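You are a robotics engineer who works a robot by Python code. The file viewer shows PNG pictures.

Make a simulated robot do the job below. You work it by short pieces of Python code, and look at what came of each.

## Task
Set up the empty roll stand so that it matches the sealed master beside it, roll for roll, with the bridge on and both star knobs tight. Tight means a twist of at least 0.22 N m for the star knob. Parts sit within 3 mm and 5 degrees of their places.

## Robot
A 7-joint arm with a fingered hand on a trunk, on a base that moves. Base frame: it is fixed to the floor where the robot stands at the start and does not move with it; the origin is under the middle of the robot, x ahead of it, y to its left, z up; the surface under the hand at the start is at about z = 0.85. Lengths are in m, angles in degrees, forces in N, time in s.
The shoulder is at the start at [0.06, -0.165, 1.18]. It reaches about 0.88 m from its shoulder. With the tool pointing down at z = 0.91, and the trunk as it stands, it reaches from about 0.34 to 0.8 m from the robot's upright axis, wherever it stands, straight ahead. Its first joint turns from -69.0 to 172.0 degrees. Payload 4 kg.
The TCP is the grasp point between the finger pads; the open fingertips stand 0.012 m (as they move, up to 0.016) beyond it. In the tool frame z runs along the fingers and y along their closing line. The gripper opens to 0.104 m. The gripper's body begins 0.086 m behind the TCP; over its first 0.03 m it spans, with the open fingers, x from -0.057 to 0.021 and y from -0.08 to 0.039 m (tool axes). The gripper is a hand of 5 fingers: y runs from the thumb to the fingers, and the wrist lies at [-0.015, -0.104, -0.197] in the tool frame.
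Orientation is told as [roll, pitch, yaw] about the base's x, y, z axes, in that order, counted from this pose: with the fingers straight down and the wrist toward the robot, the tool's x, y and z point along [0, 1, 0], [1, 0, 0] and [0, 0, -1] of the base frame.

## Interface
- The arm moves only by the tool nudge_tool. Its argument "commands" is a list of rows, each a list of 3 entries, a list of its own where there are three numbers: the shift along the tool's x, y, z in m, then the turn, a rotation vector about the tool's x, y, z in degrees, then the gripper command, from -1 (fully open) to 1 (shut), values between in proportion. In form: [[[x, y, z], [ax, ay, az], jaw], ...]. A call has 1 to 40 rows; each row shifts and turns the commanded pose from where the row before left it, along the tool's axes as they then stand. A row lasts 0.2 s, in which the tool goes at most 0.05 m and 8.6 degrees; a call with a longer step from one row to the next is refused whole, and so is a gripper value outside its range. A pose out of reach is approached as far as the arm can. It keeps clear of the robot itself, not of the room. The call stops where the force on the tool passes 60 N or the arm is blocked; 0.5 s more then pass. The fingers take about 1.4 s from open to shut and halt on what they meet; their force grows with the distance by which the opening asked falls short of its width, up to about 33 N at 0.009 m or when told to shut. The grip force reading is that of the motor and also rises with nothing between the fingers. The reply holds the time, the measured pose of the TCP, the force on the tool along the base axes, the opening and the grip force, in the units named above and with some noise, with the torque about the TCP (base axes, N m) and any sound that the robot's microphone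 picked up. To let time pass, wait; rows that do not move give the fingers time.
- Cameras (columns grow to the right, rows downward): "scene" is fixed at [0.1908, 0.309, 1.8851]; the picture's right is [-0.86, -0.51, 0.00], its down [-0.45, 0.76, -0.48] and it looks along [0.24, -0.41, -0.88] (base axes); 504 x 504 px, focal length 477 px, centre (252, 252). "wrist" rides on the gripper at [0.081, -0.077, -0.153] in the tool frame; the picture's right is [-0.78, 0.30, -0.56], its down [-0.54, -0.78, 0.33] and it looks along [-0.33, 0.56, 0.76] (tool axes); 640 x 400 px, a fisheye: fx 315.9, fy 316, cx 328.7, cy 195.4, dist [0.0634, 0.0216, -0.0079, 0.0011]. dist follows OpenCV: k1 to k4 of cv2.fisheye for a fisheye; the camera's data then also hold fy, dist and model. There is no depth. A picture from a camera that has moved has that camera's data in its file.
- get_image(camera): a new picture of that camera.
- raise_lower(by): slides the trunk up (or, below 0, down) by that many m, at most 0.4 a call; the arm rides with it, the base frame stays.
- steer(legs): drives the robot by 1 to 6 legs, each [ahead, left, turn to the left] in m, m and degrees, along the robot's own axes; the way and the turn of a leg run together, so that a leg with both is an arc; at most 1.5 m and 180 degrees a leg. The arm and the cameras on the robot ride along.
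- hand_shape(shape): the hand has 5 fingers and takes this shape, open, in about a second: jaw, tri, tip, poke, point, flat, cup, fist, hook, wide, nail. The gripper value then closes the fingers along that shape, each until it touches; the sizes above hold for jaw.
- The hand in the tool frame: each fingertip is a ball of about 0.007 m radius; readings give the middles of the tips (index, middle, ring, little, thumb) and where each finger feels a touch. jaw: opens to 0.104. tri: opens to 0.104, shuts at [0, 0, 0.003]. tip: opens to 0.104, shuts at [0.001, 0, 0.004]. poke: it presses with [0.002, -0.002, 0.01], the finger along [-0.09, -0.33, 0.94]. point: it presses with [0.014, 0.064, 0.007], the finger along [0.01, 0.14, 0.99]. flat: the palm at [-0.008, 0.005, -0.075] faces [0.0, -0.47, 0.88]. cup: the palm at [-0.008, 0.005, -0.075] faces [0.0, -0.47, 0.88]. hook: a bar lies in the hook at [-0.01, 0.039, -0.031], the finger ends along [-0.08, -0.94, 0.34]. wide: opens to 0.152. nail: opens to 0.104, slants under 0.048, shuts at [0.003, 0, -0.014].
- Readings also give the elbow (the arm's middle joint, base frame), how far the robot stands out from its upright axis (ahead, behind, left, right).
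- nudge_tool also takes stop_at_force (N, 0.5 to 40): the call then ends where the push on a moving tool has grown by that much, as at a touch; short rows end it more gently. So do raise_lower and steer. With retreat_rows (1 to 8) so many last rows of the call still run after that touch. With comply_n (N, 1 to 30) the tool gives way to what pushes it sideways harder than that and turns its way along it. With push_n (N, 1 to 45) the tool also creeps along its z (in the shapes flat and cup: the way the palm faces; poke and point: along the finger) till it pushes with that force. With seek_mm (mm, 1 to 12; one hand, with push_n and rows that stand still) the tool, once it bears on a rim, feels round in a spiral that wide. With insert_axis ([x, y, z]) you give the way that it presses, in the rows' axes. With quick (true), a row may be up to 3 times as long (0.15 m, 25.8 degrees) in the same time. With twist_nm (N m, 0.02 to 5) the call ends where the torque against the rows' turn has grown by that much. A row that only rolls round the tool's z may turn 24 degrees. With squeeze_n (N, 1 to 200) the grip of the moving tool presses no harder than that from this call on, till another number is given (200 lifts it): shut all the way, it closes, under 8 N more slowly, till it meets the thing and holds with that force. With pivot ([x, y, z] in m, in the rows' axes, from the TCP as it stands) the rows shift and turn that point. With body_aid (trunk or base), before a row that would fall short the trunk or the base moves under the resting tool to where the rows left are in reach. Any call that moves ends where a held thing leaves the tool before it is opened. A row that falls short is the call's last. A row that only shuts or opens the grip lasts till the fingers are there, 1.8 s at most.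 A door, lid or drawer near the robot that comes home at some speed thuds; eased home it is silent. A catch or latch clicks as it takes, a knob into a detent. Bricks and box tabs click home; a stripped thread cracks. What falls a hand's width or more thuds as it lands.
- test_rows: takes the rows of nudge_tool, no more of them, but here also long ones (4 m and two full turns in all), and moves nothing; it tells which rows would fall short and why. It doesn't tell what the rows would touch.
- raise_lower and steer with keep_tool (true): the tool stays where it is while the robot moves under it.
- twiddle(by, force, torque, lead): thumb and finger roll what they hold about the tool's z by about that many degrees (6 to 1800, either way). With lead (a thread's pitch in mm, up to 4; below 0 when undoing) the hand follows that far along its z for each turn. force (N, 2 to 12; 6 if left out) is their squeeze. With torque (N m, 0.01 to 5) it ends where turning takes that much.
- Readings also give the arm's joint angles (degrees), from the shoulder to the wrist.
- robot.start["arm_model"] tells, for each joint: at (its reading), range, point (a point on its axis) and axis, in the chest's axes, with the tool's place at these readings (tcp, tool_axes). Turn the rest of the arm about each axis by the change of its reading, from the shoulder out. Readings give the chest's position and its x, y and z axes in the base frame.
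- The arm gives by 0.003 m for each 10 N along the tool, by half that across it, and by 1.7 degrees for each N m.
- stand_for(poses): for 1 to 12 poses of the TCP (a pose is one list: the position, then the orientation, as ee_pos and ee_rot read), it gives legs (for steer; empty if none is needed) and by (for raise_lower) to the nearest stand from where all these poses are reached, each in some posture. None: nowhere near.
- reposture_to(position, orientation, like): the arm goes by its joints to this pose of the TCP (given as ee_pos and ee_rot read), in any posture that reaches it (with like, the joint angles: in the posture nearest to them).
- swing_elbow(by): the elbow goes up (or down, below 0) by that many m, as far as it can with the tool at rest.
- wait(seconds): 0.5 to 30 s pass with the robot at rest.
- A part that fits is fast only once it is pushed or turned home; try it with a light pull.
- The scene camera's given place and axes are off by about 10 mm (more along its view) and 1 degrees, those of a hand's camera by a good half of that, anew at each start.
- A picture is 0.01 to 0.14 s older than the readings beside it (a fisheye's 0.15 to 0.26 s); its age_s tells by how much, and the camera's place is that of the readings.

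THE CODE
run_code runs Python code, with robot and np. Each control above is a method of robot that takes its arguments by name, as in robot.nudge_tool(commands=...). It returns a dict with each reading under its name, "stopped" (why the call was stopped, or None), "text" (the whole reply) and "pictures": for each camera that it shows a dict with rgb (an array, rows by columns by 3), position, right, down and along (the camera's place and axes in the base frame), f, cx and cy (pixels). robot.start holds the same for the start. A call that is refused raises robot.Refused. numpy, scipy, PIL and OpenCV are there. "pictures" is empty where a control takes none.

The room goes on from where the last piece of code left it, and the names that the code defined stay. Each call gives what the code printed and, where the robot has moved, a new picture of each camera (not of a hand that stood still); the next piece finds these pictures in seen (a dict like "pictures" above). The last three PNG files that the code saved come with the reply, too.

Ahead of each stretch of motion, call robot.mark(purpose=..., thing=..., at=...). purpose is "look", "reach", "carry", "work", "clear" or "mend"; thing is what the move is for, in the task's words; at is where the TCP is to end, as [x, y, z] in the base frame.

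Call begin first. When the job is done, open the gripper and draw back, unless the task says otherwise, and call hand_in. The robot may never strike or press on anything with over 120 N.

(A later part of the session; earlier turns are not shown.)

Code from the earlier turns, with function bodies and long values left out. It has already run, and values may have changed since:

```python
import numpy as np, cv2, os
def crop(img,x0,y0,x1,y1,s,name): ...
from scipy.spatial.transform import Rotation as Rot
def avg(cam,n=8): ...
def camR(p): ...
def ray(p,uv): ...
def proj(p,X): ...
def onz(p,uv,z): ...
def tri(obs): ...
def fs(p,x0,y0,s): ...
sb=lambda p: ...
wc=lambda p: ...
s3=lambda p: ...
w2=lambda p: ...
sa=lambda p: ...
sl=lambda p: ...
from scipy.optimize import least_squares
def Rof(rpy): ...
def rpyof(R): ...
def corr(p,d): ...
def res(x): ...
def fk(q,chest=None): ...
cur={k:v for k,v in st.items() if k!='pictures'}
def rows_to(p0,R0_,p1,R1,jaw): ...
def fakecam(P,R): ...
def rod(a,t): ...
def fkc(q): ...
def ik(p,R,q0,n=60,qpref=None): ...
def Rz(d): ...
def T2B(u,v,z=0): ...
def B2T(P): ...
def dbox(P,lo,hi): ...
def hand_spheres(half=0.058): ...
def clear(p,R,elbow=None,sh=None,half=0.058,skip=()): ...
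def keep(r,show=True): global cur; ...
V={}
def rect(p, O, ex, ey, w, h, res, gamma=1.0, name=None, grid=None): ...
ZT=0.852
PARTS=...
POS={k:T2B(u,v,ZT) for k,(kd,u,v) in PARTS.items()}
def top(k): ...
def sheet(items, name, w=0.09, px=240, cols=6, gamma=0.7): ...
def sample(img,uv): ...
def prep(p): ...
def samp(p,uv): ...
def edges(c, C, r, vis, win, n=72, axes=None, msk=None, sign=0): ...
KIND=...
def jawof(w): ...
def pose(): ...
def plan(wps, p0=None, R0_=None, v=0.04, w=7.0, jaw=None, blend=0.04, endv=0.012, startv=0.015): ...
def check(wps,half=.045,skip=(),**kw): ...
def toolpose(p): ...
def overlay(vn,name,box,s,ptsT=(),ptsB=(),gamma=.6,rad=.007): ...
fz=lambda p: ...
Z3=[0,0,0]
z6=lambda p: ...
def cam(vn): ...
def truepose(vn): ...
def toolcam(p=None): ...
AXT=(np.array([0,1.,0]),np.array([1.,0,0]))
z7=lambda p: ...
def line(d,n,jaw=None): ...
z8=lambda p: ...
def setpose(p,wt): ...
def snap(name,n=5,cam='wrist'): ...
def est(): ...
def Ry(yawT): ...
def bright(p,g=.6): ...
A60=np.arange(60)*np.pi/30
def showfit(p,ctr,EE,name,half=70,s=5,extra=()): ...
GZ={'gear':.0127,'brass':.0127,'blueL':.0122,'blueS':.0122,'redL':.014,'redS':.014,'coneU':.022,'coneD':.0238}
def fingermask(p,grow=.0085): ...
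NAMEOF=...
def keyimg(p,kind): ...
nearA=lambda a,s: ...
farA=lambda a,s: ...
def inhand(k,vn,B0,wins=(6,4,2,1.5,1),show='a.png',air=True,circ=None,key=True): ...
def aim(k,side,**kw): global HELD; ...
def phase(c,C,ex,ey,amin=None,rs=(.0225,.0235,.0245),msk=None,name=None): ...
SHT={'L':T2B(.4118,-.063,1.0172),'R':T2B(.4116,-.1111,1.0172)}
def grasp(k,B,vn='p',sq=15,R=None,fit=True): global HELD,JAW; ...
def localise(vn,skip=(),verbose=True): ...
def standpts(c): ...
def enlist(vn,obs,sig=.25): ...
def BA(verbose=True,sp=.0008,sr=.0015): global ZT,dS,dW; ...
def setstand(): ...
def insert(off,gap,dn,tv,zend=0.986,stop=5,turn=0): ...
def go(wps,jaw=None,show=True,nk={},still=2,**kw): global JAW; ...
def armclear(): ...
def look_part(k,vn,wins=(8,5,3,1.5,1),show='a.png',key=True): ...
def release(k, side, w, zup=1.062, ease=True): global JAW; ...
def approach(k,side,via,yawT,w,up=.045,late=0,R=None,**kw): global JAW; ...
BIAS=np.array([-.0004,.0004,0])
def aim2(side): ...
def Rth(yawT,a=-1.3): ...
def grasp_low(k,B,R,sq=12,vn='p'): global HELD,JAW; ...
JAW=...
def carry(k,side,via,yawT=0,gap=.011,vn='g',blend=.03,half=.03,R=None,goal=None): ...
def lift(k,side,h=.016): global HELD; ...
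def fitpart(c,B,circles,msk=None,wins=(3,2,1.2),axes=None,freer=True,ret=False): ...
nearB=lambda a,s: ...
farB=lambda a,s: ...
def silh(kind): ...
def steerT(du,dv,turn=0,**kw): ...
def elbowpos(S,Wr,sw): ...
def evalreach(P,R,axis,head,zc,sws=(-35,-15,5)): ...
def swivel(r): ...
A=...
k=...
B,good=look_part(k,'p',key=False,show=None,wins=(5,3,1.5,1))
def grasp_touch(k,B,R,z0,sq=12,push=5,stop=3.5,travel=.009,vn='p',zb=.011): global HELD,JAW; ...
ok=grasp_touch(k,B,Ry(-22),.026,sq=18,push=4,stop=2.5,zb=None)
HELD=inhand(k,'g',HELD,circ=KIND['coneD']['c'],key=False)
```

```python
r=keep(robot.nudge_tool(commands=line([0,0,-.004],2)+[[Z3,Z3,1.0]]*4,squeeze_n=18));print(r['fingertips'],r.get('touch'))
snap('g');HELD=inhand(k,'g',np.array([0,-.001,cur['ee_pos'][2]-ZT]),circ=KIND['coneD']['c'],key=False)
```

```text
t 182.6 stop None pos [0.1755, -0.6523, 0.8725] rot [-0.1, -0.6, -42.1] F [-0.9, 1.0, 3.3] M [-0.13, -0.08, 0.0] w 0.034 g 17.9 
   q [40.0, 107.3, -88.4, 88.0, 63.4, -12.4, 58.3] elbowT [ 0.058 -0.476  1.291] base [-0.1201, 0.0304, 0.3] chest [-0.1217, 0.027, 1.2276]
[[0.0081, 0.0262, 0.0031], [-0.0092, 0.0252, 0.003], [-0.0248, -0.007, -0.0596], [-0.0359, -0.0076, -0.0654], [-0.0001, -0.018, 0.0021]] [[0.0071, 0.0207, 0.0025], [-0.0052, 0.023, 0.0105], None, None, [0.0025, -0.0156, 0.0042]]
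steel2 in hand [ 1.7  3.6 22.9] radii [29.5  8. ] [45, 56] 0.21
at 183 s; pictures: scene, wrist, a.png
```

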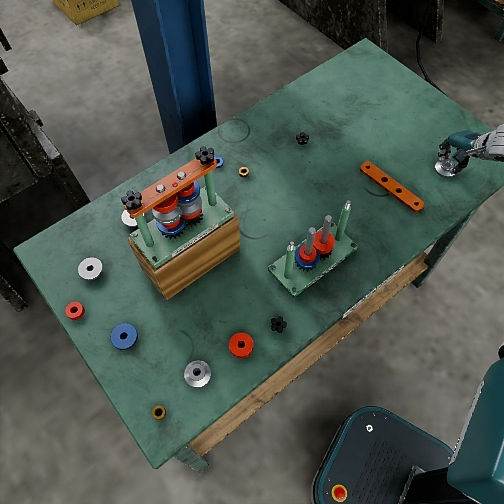

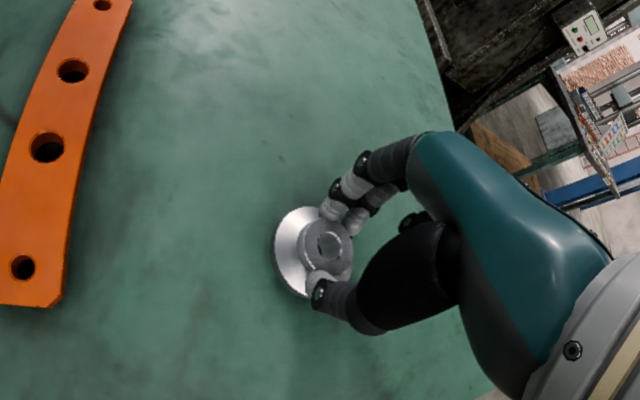

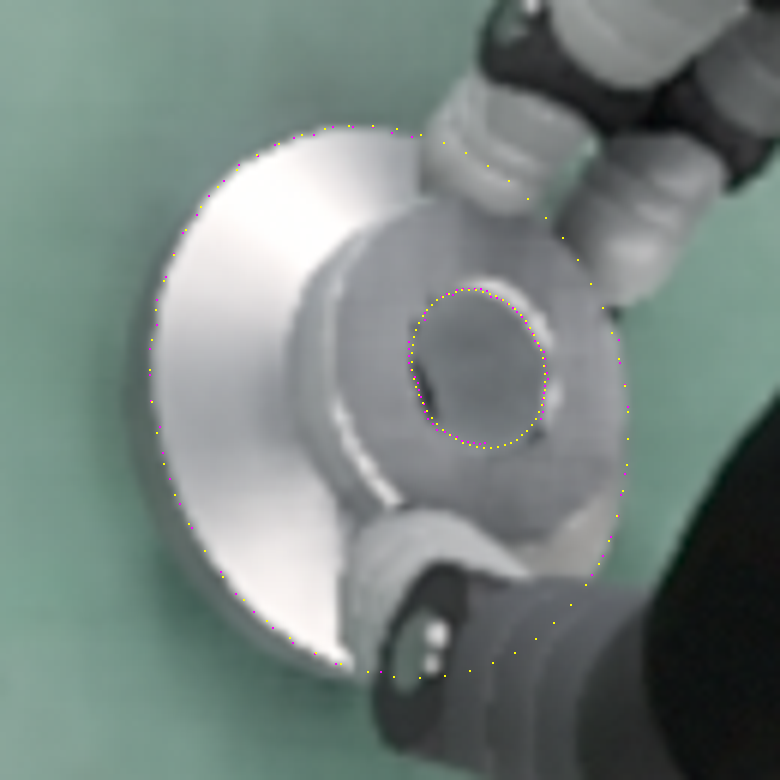

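```python
print(lift(k,'R'));HELD=inhand(k,'g',HELD,circ=KIND['coneD']['c'],key=False)
for cc in KIND['coneD']['c']: inhand(k,'g',HELD,circ=[cc],key=False,show=None,wins=(2,1.5,1))
```

```text
t 184.4 stop None pos [0.1729, -0.6529, 0.8855] rot [-0.1, -0.1, -42.1] F [-0.3, 0.2, -2.8] M [0.0, -0.02, -0.02] w 0.0302 g 18.2 
   q [37.6, 109.3, -85.5, 89.5, 68.0, -12.9, 54.5] elbowT [ 0.05  -0.473  1.303] base [-0.1201, 0.0304, 0.3] chest [-0.1212, 0.0258, 1.2268]
[[0.0097, 0.0256, 0.0044], [-0.0092, 0.0252, 0.003], [-0.0248, -0.0055, -0.0656], [-0.0375, -0.0051, -0.0705], [-0.0002, -0.0179, 0.0025]] [[0.0083, 0.021, 0.0039], [-0.0072, 0.0214, 0.0061], None, None, [0.0012, -0.0133, 0.0038]]
True
steel2 in hand [ 2.5  3.7 22.9] radii [29.1  7.8] [39, 57] 0.26
steel2 in hand [ 2.7  4.  22.9] radii [29.] [36] 0.23
steel2 in hand [ 2.4  3.7 22.9] radii [7.8] [55] 0.22
at 184 s; pictures: scene, wrist, a.png
```

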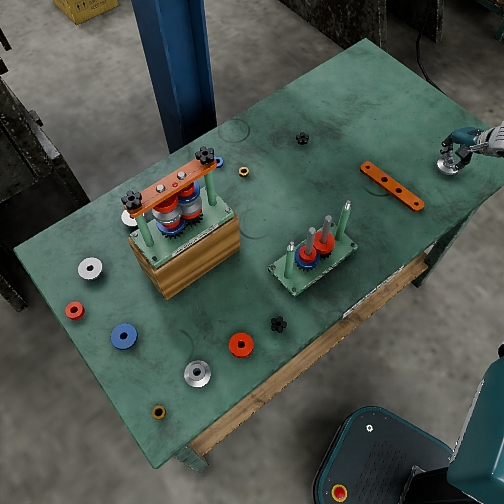

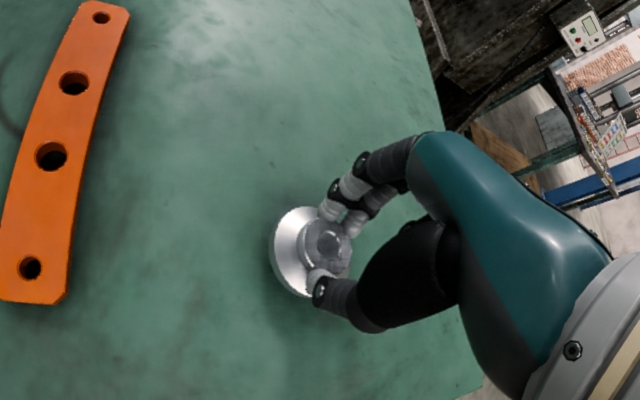

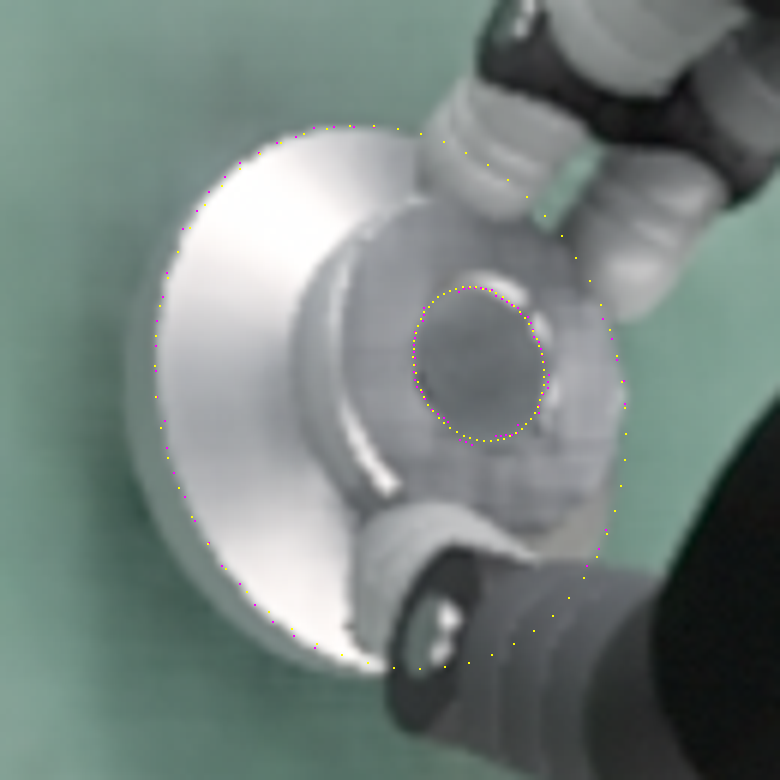

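```python
def fit5(vn,B0,circles,tilt0=(0,0),zs=.001,wins=(2.5,1.5,1),show='a.png',key=None,half=65):
    p=V[vn];tc=toolcam(keyimg(p,key) if key else p);m=fingermask(p,.007);x=np.r_[B0,tilt0];r0=np.array([c_[0] for c_ in circles])
    def ax_(x):
        Rr=Rot.from_rotvec([x[3],x[4],0]).as_matrix();return Rr@AXT[0],Rr@AXT[1],Rr@np.array([0,0,-1.])
    dr=np.zeros(len(circles))
    for w in wins:
        ex,ey,ez=ax_(x);EE=[edges(tc,x[:3]+c_[1]*ez,c_[0]+d_,c_[2],w,n=120,axes=(ex,ey),msk=m,sign=c_[3] if len(c_)>3 else 0)[0] for c_,d_ in zip(circles,dr)];DD=[ray(tc,E) if len(E) else np.zeros((0,3)) for E in EE]
        def f(y):
            ex,ey,ez=ax_(y);o=[]
            for c_,d,e in zip(circles,DD,y[5:]):
                C=y[:3]+c_[1]*ez;X=tc['position']+d*(((C-tc['position'])@ez)/(d@ez))[:,None];o.append((np.linalg.norm(X-C,axis=1)-c_[0]-e)/.0002)
            return np.concatenate(o+[[(y[2]-B0[2])/zs*3],y[3:5]/.05*3,y[5:]/.0003*3])
        s=least_squares(f,np.r_[x,dr],loss='cauchy',x_scale=1e-3);x=s.x[:5];dr=s.x[5:]
    ex,ey,ez=ax_(x);print('fit5 bottom',(x[:3]*1e3).round(1),'tilt xy',np.degrees(x[3:]).round(1),'radii',((r0+dr)*1e3).round(1),[len(E) for E in EE],'cost',round(s.cost,1))
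    if show: showfit(p,proj(tc,x[:3]+.011*ez)[0],EE,show,half=half,s=6,extra=[proj(tc,x[:3]+c_[1]*ez+(c_[0]+d_)*(np.cos(A60)[:,None]*ex+np.sin(A60)[:,None]*ey)) for c_,d_ in zip(circles,dr)])
    return x[:3],x[3:]
CD=[(.0294,.008,'all'),(.008,.0215,'all',1)]
V['gD']=V['g'];Bf,tl=fit5('g',HELD,CD,show=None)
HELD=Bf;t,_=toolpose(V['g'])
if carry(k,'R',[(t*[1,1,0]+[0,0,1.09],Ry(-15))],yawT=5,blend=.1):
    snap('h');localise('h');HELD,tl=fit5('h',HELD,CD,tl);A=aim2('R')
```

```text
fit5 bottom [ 2.8  3.1 23.4] tilt xy [1.9 2.4] radii [29.4  8.2] [72, 87] cost 54.6
20 rows; clear ('stand', (0.014, 'hand')) ; every row is in reach
t 189.5 stop None pos [0.3462, -0.2436, 1.0518] rot [0.0, 0.1, -15.0] F [-0.7, -0.8, -1.8] M [0.01, 0.03, 0.04] w 0.0308 g 17.7 
   q [-22.5, 119.3, 14.5, 130.2, 63.7, -53.6, 83.5] elbowT [ 0.168 -0.391  1.379] base [-0.1201, 0.0304, 0.3] chest [-0.1186, 0.0271, 1.2288]
[[0.0089, 0.0257, 0.0022], [-0.009, 0.0245, 0.0031], [-0.0248, -0.0055, -0.0656], [-0.0375, -0.0051, -0.0705], [-0.0005, -0.0172, 0.0021]] [[0.0074, 0.0223, 0.0033], [-0.0073, 0.0213, 0.005], None, None, [0.0014, -0.0128, 0.003]]
localise {'m_e_postLtop': [0.1, 0.2], 'm_e_scrFL': [-0.1, -0.2], 'e_scrFR': [0.2, 0.1], 'shL': [-0.2, -0.1]} shift [-0.1  0.2 -2.4]
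fit5 bottom [ 4.5  2.8 21.8] tilt xy [2.9 4.5] radii [29.4  8.4] [67, 99] cost 52.9
gap 8.2 offset [-5.5 -0.  -0. ] tilt [  0.05   0.1  -14.97]
at 189 s; pictures: scene, wrist, a.png
```

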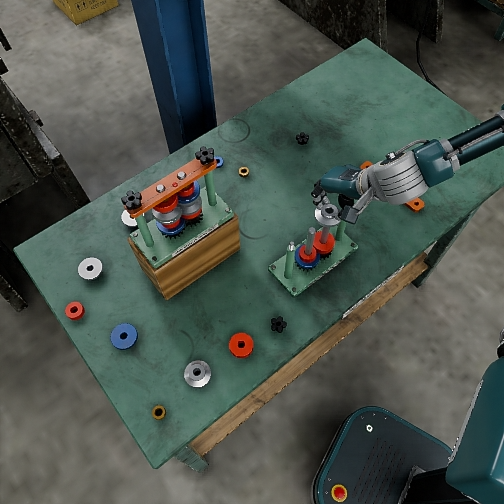

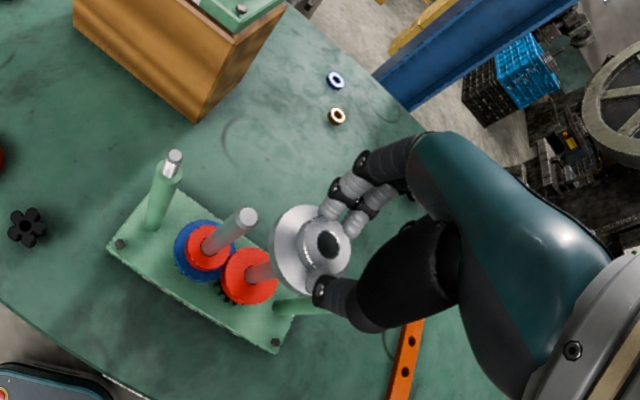

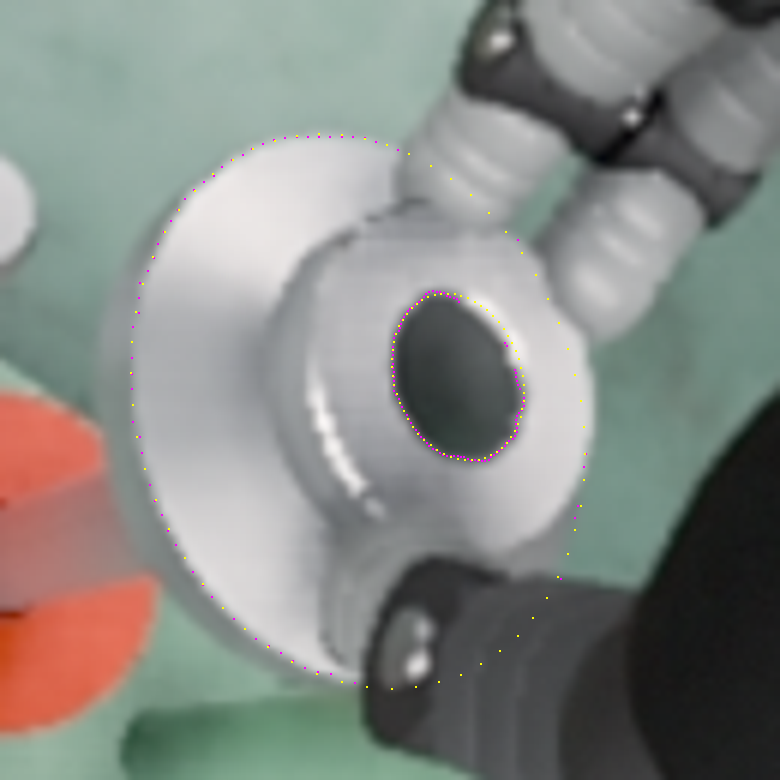

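```python
def insert_tilted(side,held,tl,zend=.986,stop=5,S=None):
    tv,Rv=truepose('h');a=Rv@Rot.from_rotvec([tl[0],tl[1],0]).as_matrix()@np.array([0,0,1.]);w=np.cross(a,[0,0,-1.])
    Rn=Rot.from_rotvec(w).as_matrix()@Rv;S=SHT[side] if S is None else S;P=S+[0,0,.004]-Rn@(held-BIAS)
    print('move',((P-tv)*1e3).round(1),'turn',np.degrees(w).round(1))
    rows,_=plan([(P,Rn)],p0=tv,R0_=Rv,v=.005,w=2.,startv=.005,endv=.004)
    dn=Rn.T@[0,0,-1.];rest=P[2]-zend-.009
    rows+=line(dn*.009,3)+line(dn*rest,int(np.ceil(rest/.005)))
    r=keep(robot.nudge_tool(commands=rows,stop_at_force=stop));print(r['fingertips'],r.get('touch'));snap('i',3);return r['stopped'] is None
HELD=np.array([.0040,.0033,.0228])
ok=insert_tilted('R',HELD,np.radians([2.5,4.0]),zend=.988);print(ok);crop(bright(V['i']),220,170,420,340,5,'b.png')
```

```text
move [-2.4 -2.9 -3.1] turn [-4.6 -1.5 -0. ]
t 193.0 stop None pos [0.3442, -0.2488, 0.99] rot [-4.2, -2.5, -15.0] F [1.8, 1.5, -1.9] M [0.04, 0.01, 0.01] w 0.0295 g 17.7 
   q [-36.4, 120.2, 16.4, 131.8, 45.4, -56.1, 96.3] elbowT [ 0.203 -0.379  1.361] base [-0.1201, 0.0304, 0.3] chest [-0.1179, 0.027, 1.2292]
[[0.0087, 0.0253, 0.0041], [-0.0076, 0.0239, 0.0042], [-0.0248, -0.0055, -0.0656], [-0.0375, -0.0051, -0.0705], [-0.0005, -0.0172, 0.0021]] [[0.0082, 0.0213, 0.0044], [-0.0066, 0.0205, 0.0043], None, None, [0.0008, -0.0119, 0.0032]]
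True
at 193 s; pictures: scene, wrist, b.png
```

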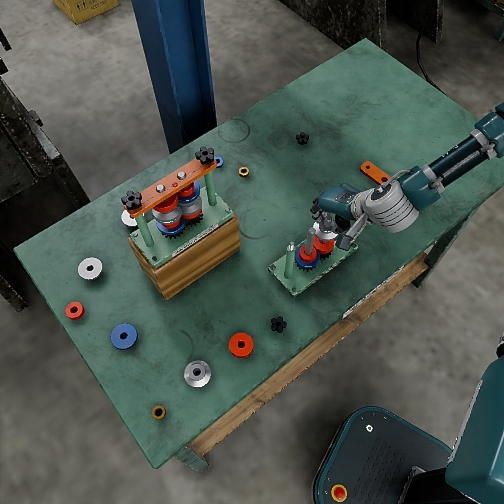

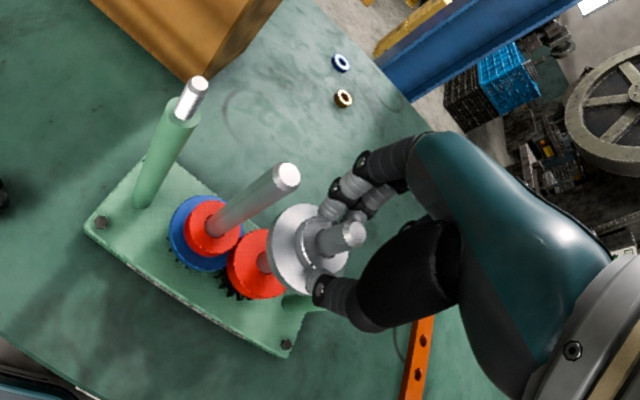

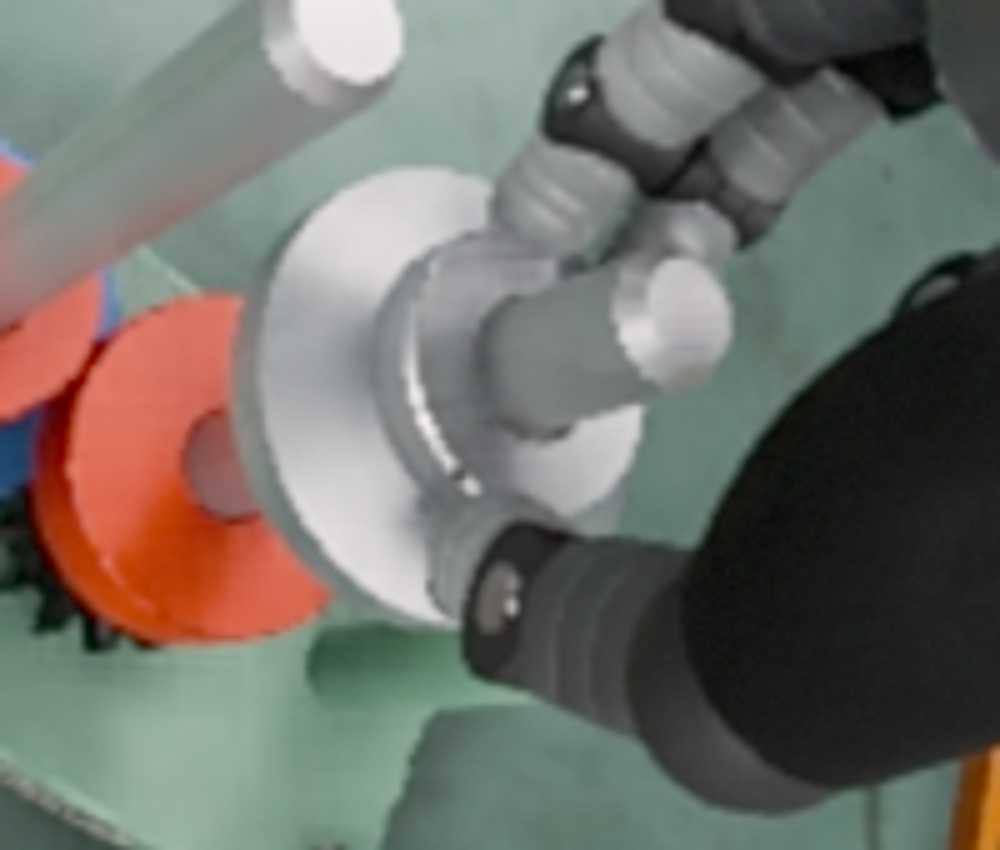

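```python
up=release('steel2','R',.046,zup=1.075)
go([(up[0]*[1,1,0]+[0,0,1.04],up[1]),(up[0],Ry(0))],still=1,endv=.015,blend=.015)
snap('r');localise('r');crop(bright(V['r']),100,150,360,380,4,'b.png')
k='white1'
robot.mark(purpose='reach',thing='steel cone roll, wide side up, for the left shaft',at=[float(a) for a in POS[k]+[0,0,.0215]])
steerT(.054,.526);print(armclear(),swivel(cur))
wps=[(T2B(.70,.385,1.0),Ry(-28)),(POS[k]+[0,0,.0665],Ry(-30))]
check(wps,half=.048)
rows,poses=plan(wps);ax=cur['robot x, y, heading']
for P,R in poses[1::2]+[(POS[k]+[0,0,.0215],Ry(-30))]: print(B2T(P).round(3),evalreach(P,R,ax,0,cur['chest position'][2],sws=(-50,-20,10,40)))
```

```text
released 0.0458 [0.6, 0.1, -0.1] None []
t 195.9 stop None pos [0.3466, -0.2459, 1.0755] rot [-0.1, -0.3, -19.8] F [0.6, 0.1, 0.5] M [0.03, 0.02, 0.0] w 0.0458 g 0.0 
   q [-19.4, 121.5, 15.6, 129.9, 68.4, -57.1, 85.8] elbowT [ 0.161 -0.384  1.394] base [-0.1201, 0.0304, 0.3] chest [-0.1191, 0.0273, 1.2293]
localise {'m_e_postLtop': [-0.0, 0.2], 'm_e_scrFL': [-0.1, 0.0], 'e_scrFR': [0.4, -0.4], 'shL': [-0.1, -0.1]} shift [-1.4 -1.2 -6.1]
t 199.1 stop None pos [0.5807, 0.2274, 1.0745] rot [0.0, -0.3, -19.6] F [-0.2, 0.0, -0.3] M [-0.02, 0.01, 0.02] w 0.0458 g 0.0 
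   q [-19.1, 121.3, 15.4, 130.0, 68.5, -57.2, 85.6] elbowT [0.222 0.138 1.393] base [0.1122, 0.5023, 0.7] chest [0.1151, 0.499, 1.2286]
TCP [0.4679 0.4123 1.0745] axis [-0.0664  0.5104  0.    ]
('block', (0.126, 'hand')) (np.float64(0.32), -16, 8, 30)
11 rows; clear ('block', (0.063, 'hand')) ; would fall short: row 10, 11 (row 10: joint 1, 2 at its end (1 is at the shoulder); short by 0.024 m and 1.0 degrees; another posture of the arm reaches the last pose; with body_aid the robot looks for a place from which the rows are in reach)
[0.507 0.408 1.062] (np.float64(0.361), [('mbridge', 0.105, 'hand'), ('mbridge', 0.105, 'hand'), ('mbridge', 0.105, 'hand'), ('mbridge', 0.105, 'hand')])
[0.579 0.399 1.039] (np.float64(0.433), [('block', 0.085, 'hand'), ('block', 0.085, 'hand'), ('block', 0.085, 'hand'), ('block', 0.085, 'hand')])
[0.651 0.391 1.016] (np.float64(0.508), [('block', 0.069, 'hand'), ('block', 0.069, 'hand'), ('block', 0.069, 'hand'), ('block', 0.069, 'hand')])
[0.705 0.376 0.977] (np.float64(0.568), [('block', 0.076, 'hand'), ('mbridge', 0.068, 'fore'), ('mbridge', 0.064, 'fore'), ('block', 0.076, 'hand')])
[0.721 0.357 0.926] (np.float64(0.59), [('block', 0.065, 'hand'), ('mbridge', 0.058, 'fore'), ('mbridge', 0.052, 'fore'), ('mbridge', 0.061, 'fore')])
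[0.723 0.354 0.871] (np.float64(0.605), [('block', 0.055, 'fore'), ('block', 0.05, 'fore'), ('mbridge', 0.054, 'fore'), ('mbridge', 0.061, 'fore')])
at 199 s; pictures: scene, wrist, b.png
```

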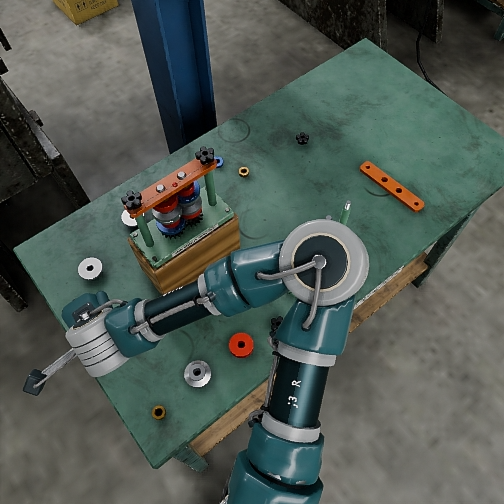

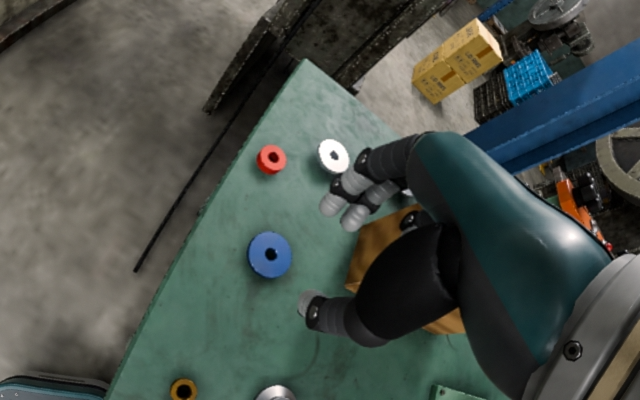

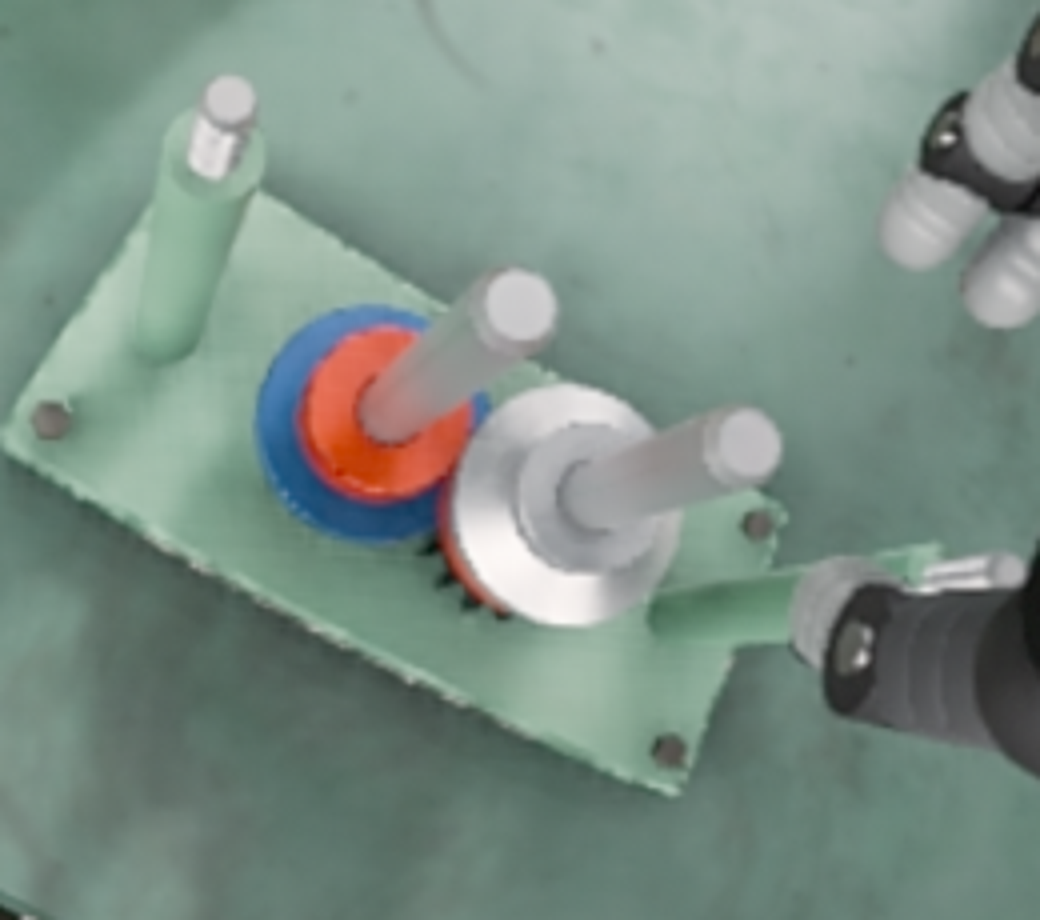

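```python
snap('w32');c=cam('w32')
for uv in[(136,270),(180,195),(215,150),(250,100),(204,110),(255,25)]: print(uv,B2T(onz(c,uv,0)[0]).round(2),B2T(onz(cam('w1'),(136,270),0)[0]).round(2) if 0 else '')
for uv in[(20,308),(27,305),(0,265),(88,204)]: print('scene',uv,B2T(onz(cam('s'),uv,0)[0]).round(2))
def simjoint(P,R,qp):
    ch=np.array(cur['chest position']);H=Rz(cur['robot x, y, heading'][2]);q0=np.array(cur['joint angles'])
    q,e,a,_=ik(H.T@(P-ch),H.T@R,qp,qpref=np.array(qp,float));pa=np.array(cur['ee_pos']);out=[];dev=0
    for s in np.linspace(0,1,21):
        t,Rr,Pj,_=fkc(q0+(q-q0)*s);t=H@t+ch;Rr=H@Rr;Pj=Pj@H.T+ch;d=P-pa;k_=np.clip((t-pa)@d/(d@d),0,1);dev=max(dev,np.linalg.norm(t-pa-k_*d));out.append((clear(t,Rr,Pj[3],Pj[1],half=.045),B2T(t).round(2).tolist()))
    print(q.round(),round(e,4),'dev',round(dev,3),'min',min(out,key=lambda o:o[0][1][0]),[o[1] for o in out[::4]],'elbow',B2T(Pj[3]).round(2));return q
for Pt in(T2B(.70,.385,1.0),POS['white1']+[0,0,.0665]):
    for qp in([50,50,-40,60,70,-50,30],[55,35,-45,60,50,-50,50]): simjoint(Pt,Ry(-30),qp)
```

```text
(136, 270) [0.54 0.54 0.  ] 
(180, 195) [0.88 0.55 0.  ] 
(215, 150) [1.15 0.53 0.  ] 
(250, 100) [1.51 0.54 0.  ] 
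(204, 110) [1.29 0.68 0.  ] 
(255, 25) [2.04 0.8  0.  ] 
scene (20, 308) [1.3  0.68 0.  ]
scene (27, 305) [1.29 0.65 0.  ]
scene (0, 265) [1.54 0.66 0.  ]
scene (88, 204) [1.58 0.19 0.  ]
[ 65.  46. -52.  72.  33. -88.  66.] 0.0 dev 0.182 min (('mbridge', (-0.03, 'wrist')), [0.64, 0.25, 0.99]) [[0.47, 0.41, 1.08], [0.54, 0.3, 1.11], [0.58, 0.22, 1.07], [0.62, 0.22, 1.01], [0.66, 0.29, 0.98], [0.7, 0.38, 1.0]] elbow [0.35 0.24 1.14]
[ 65.  46. -51.  72.  33. -88.  66.] 0.0 dev 0.182 min (('mbridge', (-0.03, 'wrist')), [0.64, 0.25, 0.99]) [[0.47, 0.41, 1.08], [0.54, 0.3, 1.11], [0.58, 0.22, 1.07], [0.62, 0.22, 1.01], [0.66, 0.29, 0.98], [0.7, 0.39, 1.0]] elbow [0.35 0.24 1.13]
[ 59.  44. -53.  61.  31. -74.  64.] 0.0 dev 0.191 min (('mbridge', (-0.045, 'wrist')), [0.66, 0.22, 0.94]) [[0.47, 0.41, 1.08], [0.55, 0.3, 1.1], [0.6, 0.21, 1.06], [0.64, 0.2, 0.98], [0.68, 0.26, 0.92], [0.72, 0.35, 0.92]] elbow [0.34 0.25 1.11]
[ 59.  44. -52.  61.  31. -74.  64.] 0.0 dev 0.191 min (('mbridge', (-0.045, 'wrist')), [0.66, 0.22, 0.94]) [[0.47, 0.41, 1.08], [0.55, 0.3, 1.1], [0.6, 0.21, 1.06], [0.64, 0.2, 0.98], [0.68, 0.26, 0.92], [0.72, 0.35, 0.92]] elbow [0.34 0.25 1.11]
at 199 s; pictures: none, as the robot has not moved
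```

```python
for Pt,yw in[(T2B(.47,.42,1.075),0),(T2B(.50,.45,1.08),-10),(T2B(.53,.46,1.08),-15),(T2B(.50,.45,1.08),0)]:
    print(B2T(Pt),yw)
    for qp in([20,75,-25,125,45,-85,70],[0,75,-5,125,45,-85,70],[45,65,-40,125,45,-95,70]): simjoint(Pt,Ry(yw),qp)
```

```text
[0.47  0.42  1.075] 0
[  43.   64.  -26.  129.   51. -102.   61.] 0.0 dev 0.083 min (('block', (0.058, 'hand')), [0.47, 0.33, 1.07]) [[0.47, 0.41, 1.08], [0.48, 0.36, 1.09], [0.48, 0.33, 1.08], [0.47, 0.34, 1.07], [0.47, 0.37, 1.07], [0.47, 0.42, 1.07]] elbow [0.27 0.14 1.13]
[  38.   59.  -19.  129.   48. -107.   57.] 0.0 dev 0.084 min (('block', (0.058, 'hand')), [0.48, 0.33, 1.07]) [[0.47, 0.41, 1.08], [0.48, 0.36, 1.09], [0.48, 0.33, 1.08], [0.48, 0.34, 1.07], [0.47, 0.37, 1.07], [0.47, 0.42, 1.07]] elbow [0.27 0.15 1.1 ]
[ 50.  69. -35. 129.  54. -98.  65.] 0.0 dev 0.085 min (('block', (0.058, 'hand')), [0.47, 0.33, 1.08]) [[0.47, 0.41, 1.08], [0.47, 0.36, 1.09], [0.47, 0.33, 1.08], [0.47, 0.34, 1.07], [0.47, 0.37, 1.06], [0.47, 0.42, 1.07]] elbow [0.26 0.12 1.16]
[0.5  0.45 1.08] -10
[  52.   53.  -34.  121.   42. -112.   67.] 0.0 dev 0.105 min (('block', (0.033, 'hand')), [0.49, 0.32, 1.06]) [[0.47, 0.41, 1.08], [0.49, 0.34, 1.09], [0.49, 0.31, 1.08], [0.5, 0.33, 1.06], [0.5, 0.38, 1.06], [0.5, 0.45, 1.08]] elbow [0.31 0.19 1.11]
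[  49.   49.  -28.  121.   38. -115.   63.] 0.0015 dev 0.106 min (('block', (0.034, 'hand')), [0.5, 0.32, 1.06]) [[0.47, 0.41, 1.08], [0.49, 0.34, 1.09], [0.49, 0.31, 1.08], [0.5, 0.32, 1.06], [0.5, 0.38, 1.06], [0.5, 0.45, 1.08]] elbow [0.31 0.21 1.09]
[  57.   57.  -41.  121.   46. -109.   71.] 0.0 dev 0.103 min (('block', (0.033, 'hand')), [0.49, 0.32, 1.06]) [[0.47, 0.41, 1.08], [0.48, 0.34, 1.09], [0.49, 0.31, 1.08], [0.49, 0.33, 1.06], [0.5, 0.38, 1.06], [0.5, 0.45, 1.08]] elbow [0.31 0.18 1.14]
[0.53 0.46 1.08] -15
[  56.   49.  -37.  114.   38. -114.   68.] 0.0 dev 0.122 min (('block', (0.019, 'hand')), [0.52, 0.31, 1.05]) [[0.47, 0.41, 1.08], [0.5, 0.33, 1.09], [0.51, 0.3, 1.08], [0.52, 0.31, 1.05], [0.53, 0.38, 1.05], [0.53, 0.46, 1.08]] elbow [0.32 0.22 1.11]
[  53.   46.  -32.  114.   34. -115.   64.] 0.0035 dev 0.124 min (('mbridge', (0.02, 'hand')), [0.52, 0.31, 1.06]) [[0.47, 0.41, 1.08], [0.5, 0.34, 1.09], [0.51, 0.3, 1.08], [0.52, 0.31, 1.06], [0.53, 0.38, 1.05], [0.53, 0.46, 1.08]] elbow [0.32 0.23 1.09]
[  60.   52.  -43.  114.   42. -111.   72.] 0.0 dev 0.12 min (('block', (0.017, 'hand')), [0.51, 0.32, 1.05]) [[0.47, 0.41, 1.08], [0.49, 0.33, 1.09], [0.5, 0.3, 1.07], [0.51, 0.32, 1.05], [0.53, 0.38, 1.05], [0.53, 0.46, 1.08]] elbow [0.33 0.2  1.13]
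[0.5  0.45 1.08] 0
[  50.   56.  -32.  122.   47. -105.   59.] 0.0 dev 0.096 min (('block', (0.043, 'hand')), [0.49, 0.33, 1.07]) [[0.47, 0.41, 1.08], [0.48, 0.35, 1.09], [0.49, 0.32, 1.08], [0.49, 0.33, 1.06], [0.5, 0.38, 1.06], [0.5, 0.45, 1.08]] elbow [0.3  0.17 1.12]
[  46.   52.  -25.  122.   43. -109.   55.] 0.0 dev 0.098 min (('mbridge', (0.041, 'hand')), [0.49, 0.32, 1.08]) [[0.47, 0.41, 1.08], [0.49, 0.35, 1.09], [0.49, 0.32, 1.08], [0.5, 0.33, 1.07], [0.5, 0.38, 1.06], [0.5, 0.45, 1.08]] elbow [0.3  0.19 1.09]
[  55.   60.  -39.  122.   50. -101.   62.] 0.0 dev 0.096 min (('block', (0.042, 'hand')), [0.49, 0.33, 1.07]) [[0.47, 0.41, 1.08], [0.48, 0.35, 1.09], [0.49, 0.32, 1.08], [0.49, 0.33, 1.06], [0.5, 0.38, 1.06], [0.5, 0.45, 1.08]] elbow [0.3  0.16 1.14]
at 199 s; pictures: none, as the robot has not moved
```

```python
P=T2B(.47,.42,1.08);q=simjoint(P,Ry(0),[55,72,-40,129,56,-95,67])
keep(robot.reposture_to(position=[float(a) for a in P],orientation=[0,0,-20],like=[float(a) for a in q]));print(armclear(),swivel(cur))
GZ['coneU']=.0213
k='white1';B,good=approach(k,'L',[(T2B(.70,.385,1.0),Ry(-28))],-30,.078)
if B is not None: B,good=look_part(k,'p',key=False,show='c.png',wins=(5,3,1.5,1));print(good,swivel(cur))
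```

```text
[ 55.  71. -41. 129.  56. -96.  66.] 0.0 dev 0.087 min (('block', (0.058, 'hand')), [0.47, 0.33, 1.07]) [[0.47, 0.41, 1.08], [0.47, 0.35, 1.09], [0.47, 0.33, 1.08], [0.47, 0.33, 1.07], [0.47, 0.37, 1.07], [0.47, 0.42, 1.08]] elbow [0.26 0.12 1.17]
t 202.3 stop None pos [0.5855, 0.2332, 1.0799] rot [0.0, 0.0, -19.8] F [0.0, 0.3, -0.1] M [0.03, -0.02, 0.0] w 0.0458 g 0.0 
   q [52.7, 70.0, -37.8, 129.3, 55.1, -97.3, 65.5] elbowT [0.261 0.125 1.166] base [0.1124, 0.5027, 0.7] chest [0.1154, 0.4994, 1.233]
('mbridge', (0.131, 'hand')) (np.float64(0.32), -15, 8, -19)
11 rows ('block', (0.063, 'hand')) every row is in reach
t 205.8 stop None pos [0.8001, 0.0855, 0.9161] rot [0.1, 0.2, -50.2] F [0.5, 0.3, -0.4] M [0.01, 0.02, -0.02] w 0.0769 g 0.0 
   q [57.4, 43.4, -48.1, 62.8, 28.5, -76.3, 63.1] elbowT [0.336 0.251 1.102] base [0.1124, 0.5027, 0.7] chest [0.1167, 0.5005, 1.2284]
arm ('mbridge', (0.056, 'fore'))
white1 moved by [ 0.6 -0.7  0. ] radii [29.2 29.2] 64 0.19
white1 moved by [ 0.3 -0.4  0. ] radii [29.4  7.8] 131 0.22
True (np.float64(0.59), -19, -11, -27)
at 206 s; pictures: scene, wrist, c.png
```

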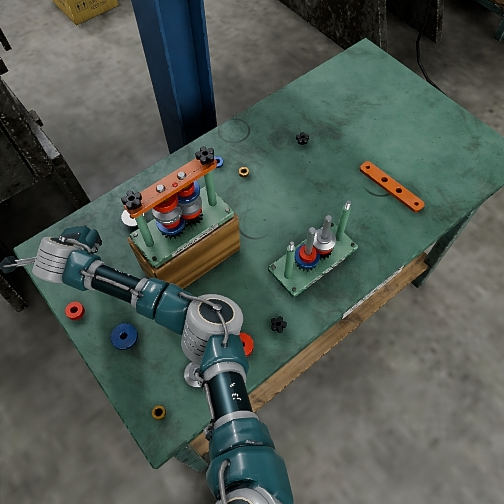

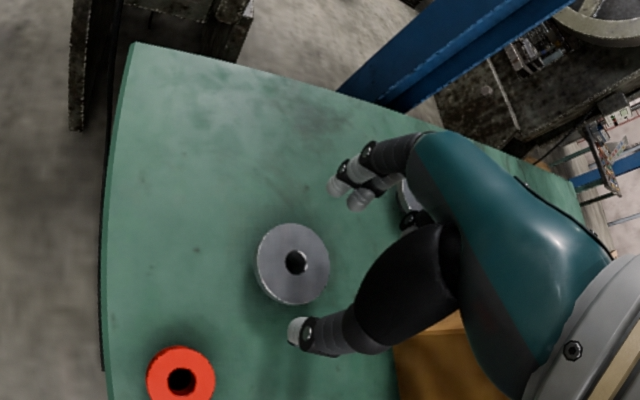

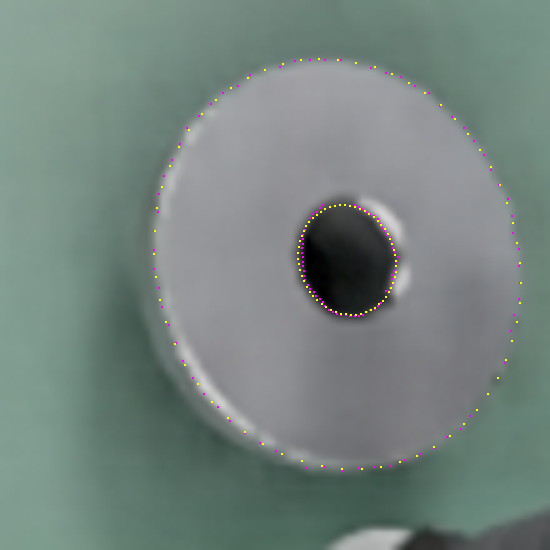

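```python
CU=[(.0292,.0215,'all'),(.008,.0215,'all',1)]
if grasp(k,B,sq=20,R=Ry(-30)):
    print(armclear())
    if lift(k,'L'):
        HELD,tl=fit5('g',HELD,CU)
        t,R_=toolpose(V['g']);via=[(t+[0,0,.12],Ry(-30)),(T2B(.46,.36,1.09),Ry(-12)),(T2B(.42,.10,1.09),Ry(-5))]
        goal=SHT['L']+[0,0,.011]-Ry(-5)@HELD;wps=via+[(goal+[0,0,.018],Ry(-5)),(goal,Ry(-5))]
        check(wps,half=.04,blend=.08,p0=t,R0_=R_,skip=('stacks','plate'))
        rows,poses=plan(wps,blend=.08,p0=t,R0_=R_)
        for P,R in poses[2::3]: print(B2T(P).round(3),evalreach(P,R,ax,0,cur['chest position'][2],sws=(-40,-10,30)))
        rows2,_=plan(wps+[(goal-[0,0,.06],Ry(-5)),(goal+[0,0,.03],Ry(-5)),(T2B(.37,.25,1.03),Ry(25)),(POS['steel1']+[0,0,.022],Ry(30))],blend=.02,p0=t,R0_=R_,v=.049)
        print(len(rows2),robot.test_rows(commands=rows2[:40])['text'].split('\n')[0])
```

```text
t 209.0 stop None pos [0.8018, 0.0825, 0.871] rot [-0.1, 0.1, -50.2] F [0.8, -0.2, -0.1] M [0.0, 0.03, 0.0] w 0.0472 g 20.2 
   q [55.1, 41.8, -49.9, 58.3, 27.7, -70.5, 64.7] elbowT [0.334 0.256 1.09 ] base [0.1124, 0.5027, 0.7] chest [0.1169, 0.5005, 1.2279]
[[0.0096, 0.0293, 0.0037], [-0.0081, 0.029, 0.004], [-0.0255, -0.0073, -0.0608], [-0.035, -0.0087, -0.0669], [-0.0002, -0.0345, 0.0029]] [[0.0069, 0.0264, 0.0032], [-0.0097, 0.026, 0.0041], None, None, [0.0003, -0.0306, 0.0028]]
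('block', (0.045, 'fore'))
t 210.0 stop None pos [0.8014, 0.0817, 0.8854] rot [0.0, 0.1, -50.2] F [0.1, -0.1, -1.6] M [0.03, 0.02, 0.04] w 0.0462 g 19.6 
   q [56.0, 42.6, -49.4, 59.9, 28.1, -72.4, 64.1] elbowT [0.333 0.254 1.093] base [0.1124, 0.5027, 0.7] chest [0.1163, 0.5012, 1.2282]
[[0.0096, 0.0293, 0.0037], [-0.0081, 0.029, 0.004], [-0.0251, -0.0032, -0.0661], [-0.0369, -0.0061, -0.0713], [0.0002, -0.0346, 0.003]] [[0.0072, 0.0261, 0.0047], [-0.009, 0.0249, 0.0034], None, None, [-0.001, -0.0299, 0.0029]]
fit5 bottom [  81.2  -75.2 -126.8] tilt xy [-0.  0.] radii [0.3 0.1] [52, 109] cost 16.2
27 rows; clear ('stand', (-0.031, 'wrist')) ; every row is in reach
[0.723 0.351 0.967] (np.float64(0.586), [('mbridge', 0.059, 'fore'), ('mbridge', 0.048, 'fore'), ('mbridge', 0.053, 'fore')])
[0.647 0.354 1.031] (np.float64(0.503), [('block', 0.039, 'hand'), ('block', 0.039, 'hand'), ('block', 0.039, 'hand')])
[0.534 0.358 1.067] (np.float64(0.389), [('mbridge', 0.044, 'hand'), ('mbridge', 0.044, 'hand'), ('mbridge', 0.044, 'hand')])
[0.457 0.314 1.089] (np.float64(0.32), [('block', 0.073, 'hand'), ('block', 0.073, 'hand'), ('block', 0.073, 'hand')])
[0.436 0.201 1.09 ] (np.float64(0.343), [('mstack', 0.074, 'hand'), ('mstack', 0.074, 'hand'), ('mstack', 0.074, 'hand')])
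[0.427 0.089 1.074] (np.float64(0.409), [('stand', 0.068, 'hand'), ('stand', 0.068, 'hand'), ('stand', 0.068, 'hand')])
[ 0.446 -0.01   1.016] (np.float64(0.494), [('stand', -0.009, 'hand'), ('stand', -0.009, 'hand'), ('stand', -0.009, 'hand')])
[ 0.469 -0.106  0.95 ] (np.float64(0.591), [('stand', -0.017, 'hand'), ('stand', -0.017, 'hand'), ('stand', -0.017, 'hand')])
[ 0.479 -0.15   0.903] (np.float64(0.641), [('stand', -0.031, 'wrist'), ('stand', -0.031, 'wrist'), ('stand', -0.031, 'wrist')])
38 every row is in reach
at 210 s; pictures: scene, wrist, a.png
```

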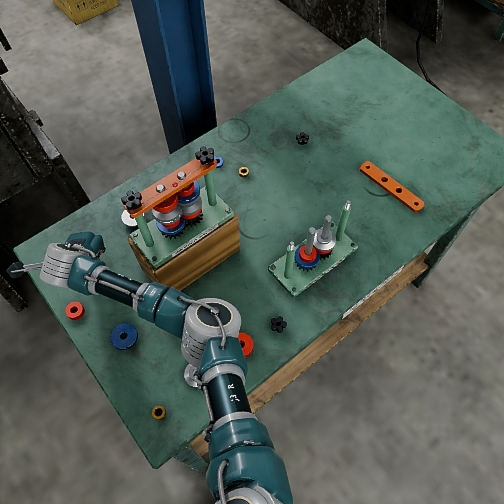

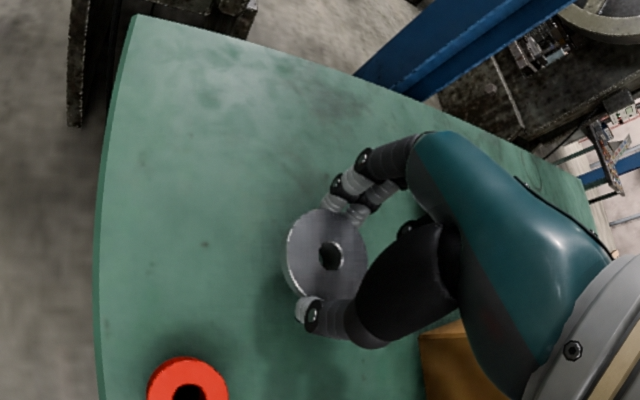

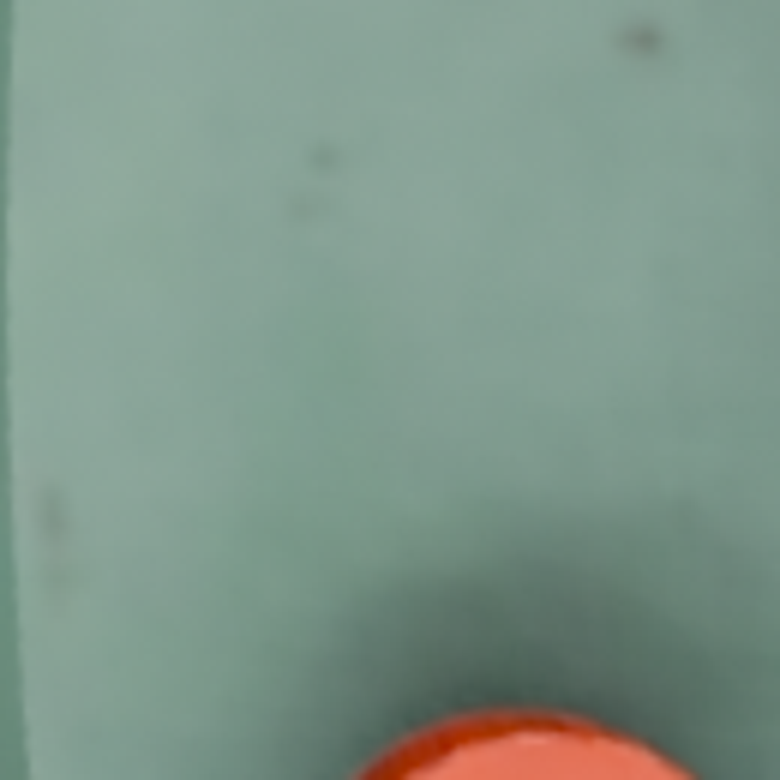

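```python
def fit5(vn,B0,circles,tilt0=(0,0),zs=.001,wins=(4,2.5,1.5,1),show='a.png',key=None,half=65):
    p=V[vn];tc=toolcam(keyimg(p,key) if key else p);m=fingermask(p,.007);x=np.r_[B0,tilt0];n=len(circles);r0=np.array([c_[0] for c_ in circles])
    def ax_(x):
        Rr=Rot.from_rotvec([x[3],x[4],0]).as_matrix();return Rr@AXT[0],Rr@AXT[1],Rr@np.array([0,0,-1.])
    dr=np.zeros(n);lim=np.r_[.008,.008,.003,.2,.2,[.001]*n];c0=np.r_[B0,0,0,np.zeros(n)]
    for w in wins:
        ex,ey,ez=ax_(x);EE=[edges(tc,x[:3]+c_[1]*ez,c_[0]+d_,c_[2],w,n=120,axes=(ex,ey),msk=m,sign=c_[3] if len(c_)>3 else 0)[0] for c_,d_ in zip(circles,dr)];DD=[ray(tc,E) if len(E) else np.zeros((0,3)) for E in EE]
        def f(y):
            ex,ey,ez=ax_(y);o=[]
            for c_,d,e in zip(circles,DD,y[5:]):
                C=y[:3]+c_[1]*ez;X=tc['position']+d*(((C-tc['position'])@ez)/(d@ez))[:,None];e_=(np.linalg.norm(X-C,axis=1)-c_[0]-e)/.0002;o.append(np.sign(e_)*np.sqrt(np.log1p(e_*e_)))
            return np.concatenate(o+[[(y[2]-B0[2])/zs*3],y[3:5]/.05*3,y[5:]/.0003*3])
        s=least_squares(f,np.clip(np.r_[x,dr],c0-lim*.99,c0+lim*.99),x_scale=1e-3,bounds=(c0-lim,c0+lim));x=s.x[:5];dr=s.x[5:]
    ex,ey,ez=ax_(x);print('fit5 bottom',(x[:3]*1e3).round(1),'tilt xy',np.degrees(x[3:]).round(1),'radii',((r0+dr)*1e3).round(1),[len(E) for E in EE],'cost',round(s.cost,1))
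    if show: showfit(p,proj(tc,x[:3]+.011*ez)[0],EE,show,half=half,s=6,extra=[proj(tc,x[:3]+c_[1]*ez+(c_[0]+d_)*(np.cos(A60)[:,None]*ex+np.sin(A60)[:,None]*ey)) for c_,d_ in zip(circles,dr)])
    return x[:3],x[3:]
def sane(): return np.abs(HELD[:2]).max()<.009 and .008<HELD[2]<.03
def carry(k,side,via,yawT=0,gap=.011,vn='g',blend=.03,half=.03,R=None,goal=None,v=.04,startv=.008):
    assert sane()
    t,R_=toolpose(V[vn]) if vn else pose();R=Ry(yawT) if R is None else R;goal=SHT[side]+[0,0,gap]-R@HELD if goal is None else goal
    wps=via+[(goal+[0,0,.018],R),(goal,R)];kw=dict(p0=t,R0_=R_,blend=blend,endv=.006,startv=startv,v=v)
    rows,poses=plan(wps,**kw);cl=min((clear(P,R2,half=half,skip=('stacks','plate')) for P,R2 in poses),key=lambda c:c[1][0]);tx=robot.test_rows(commands=rows)['text'].split('\n')[0];print(len(rows),'rows',cl,tx)
    if cl[1][0]<.003 or not tx.startswith('every'): return False
    robot.mark(purpose='carry',thing=NAMEOF[PARTS[k][0]]+' onto the '+{'L':'left','R':'right'}[side]+' shaft',at=[float(a) for a in SHT[side]-[0,0,.032]])
    r=go(wps,**kw);print(cur['fingertips'],cur.get('touch'));return r['stopped'] is None
_insert=insert
def insert(off,gap,dn,tv,**kw):
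    assert sane() and np.linalg.norm(off)<.009 and .002<gap<.02
    return _insert(off,gap,dn,tv,**kw)
HELD=inhand(k,'g',np.array([0,-.002,.0214]),circ=CU,key=False,show=None)
HELD,tl=fit5('g',HELD,CU)
```

```text
white1 in hand [-0.3 -2.5 21.4] radii [29.1  8. ] [32, 63] 0.26
fit5 bottom [ 0.1 -2.3 21.4] tilt xy [-0.7  1.1] radii [29.2  8. ] [54, 108] cost 54.5
at 210 s; pictures: a.png
```

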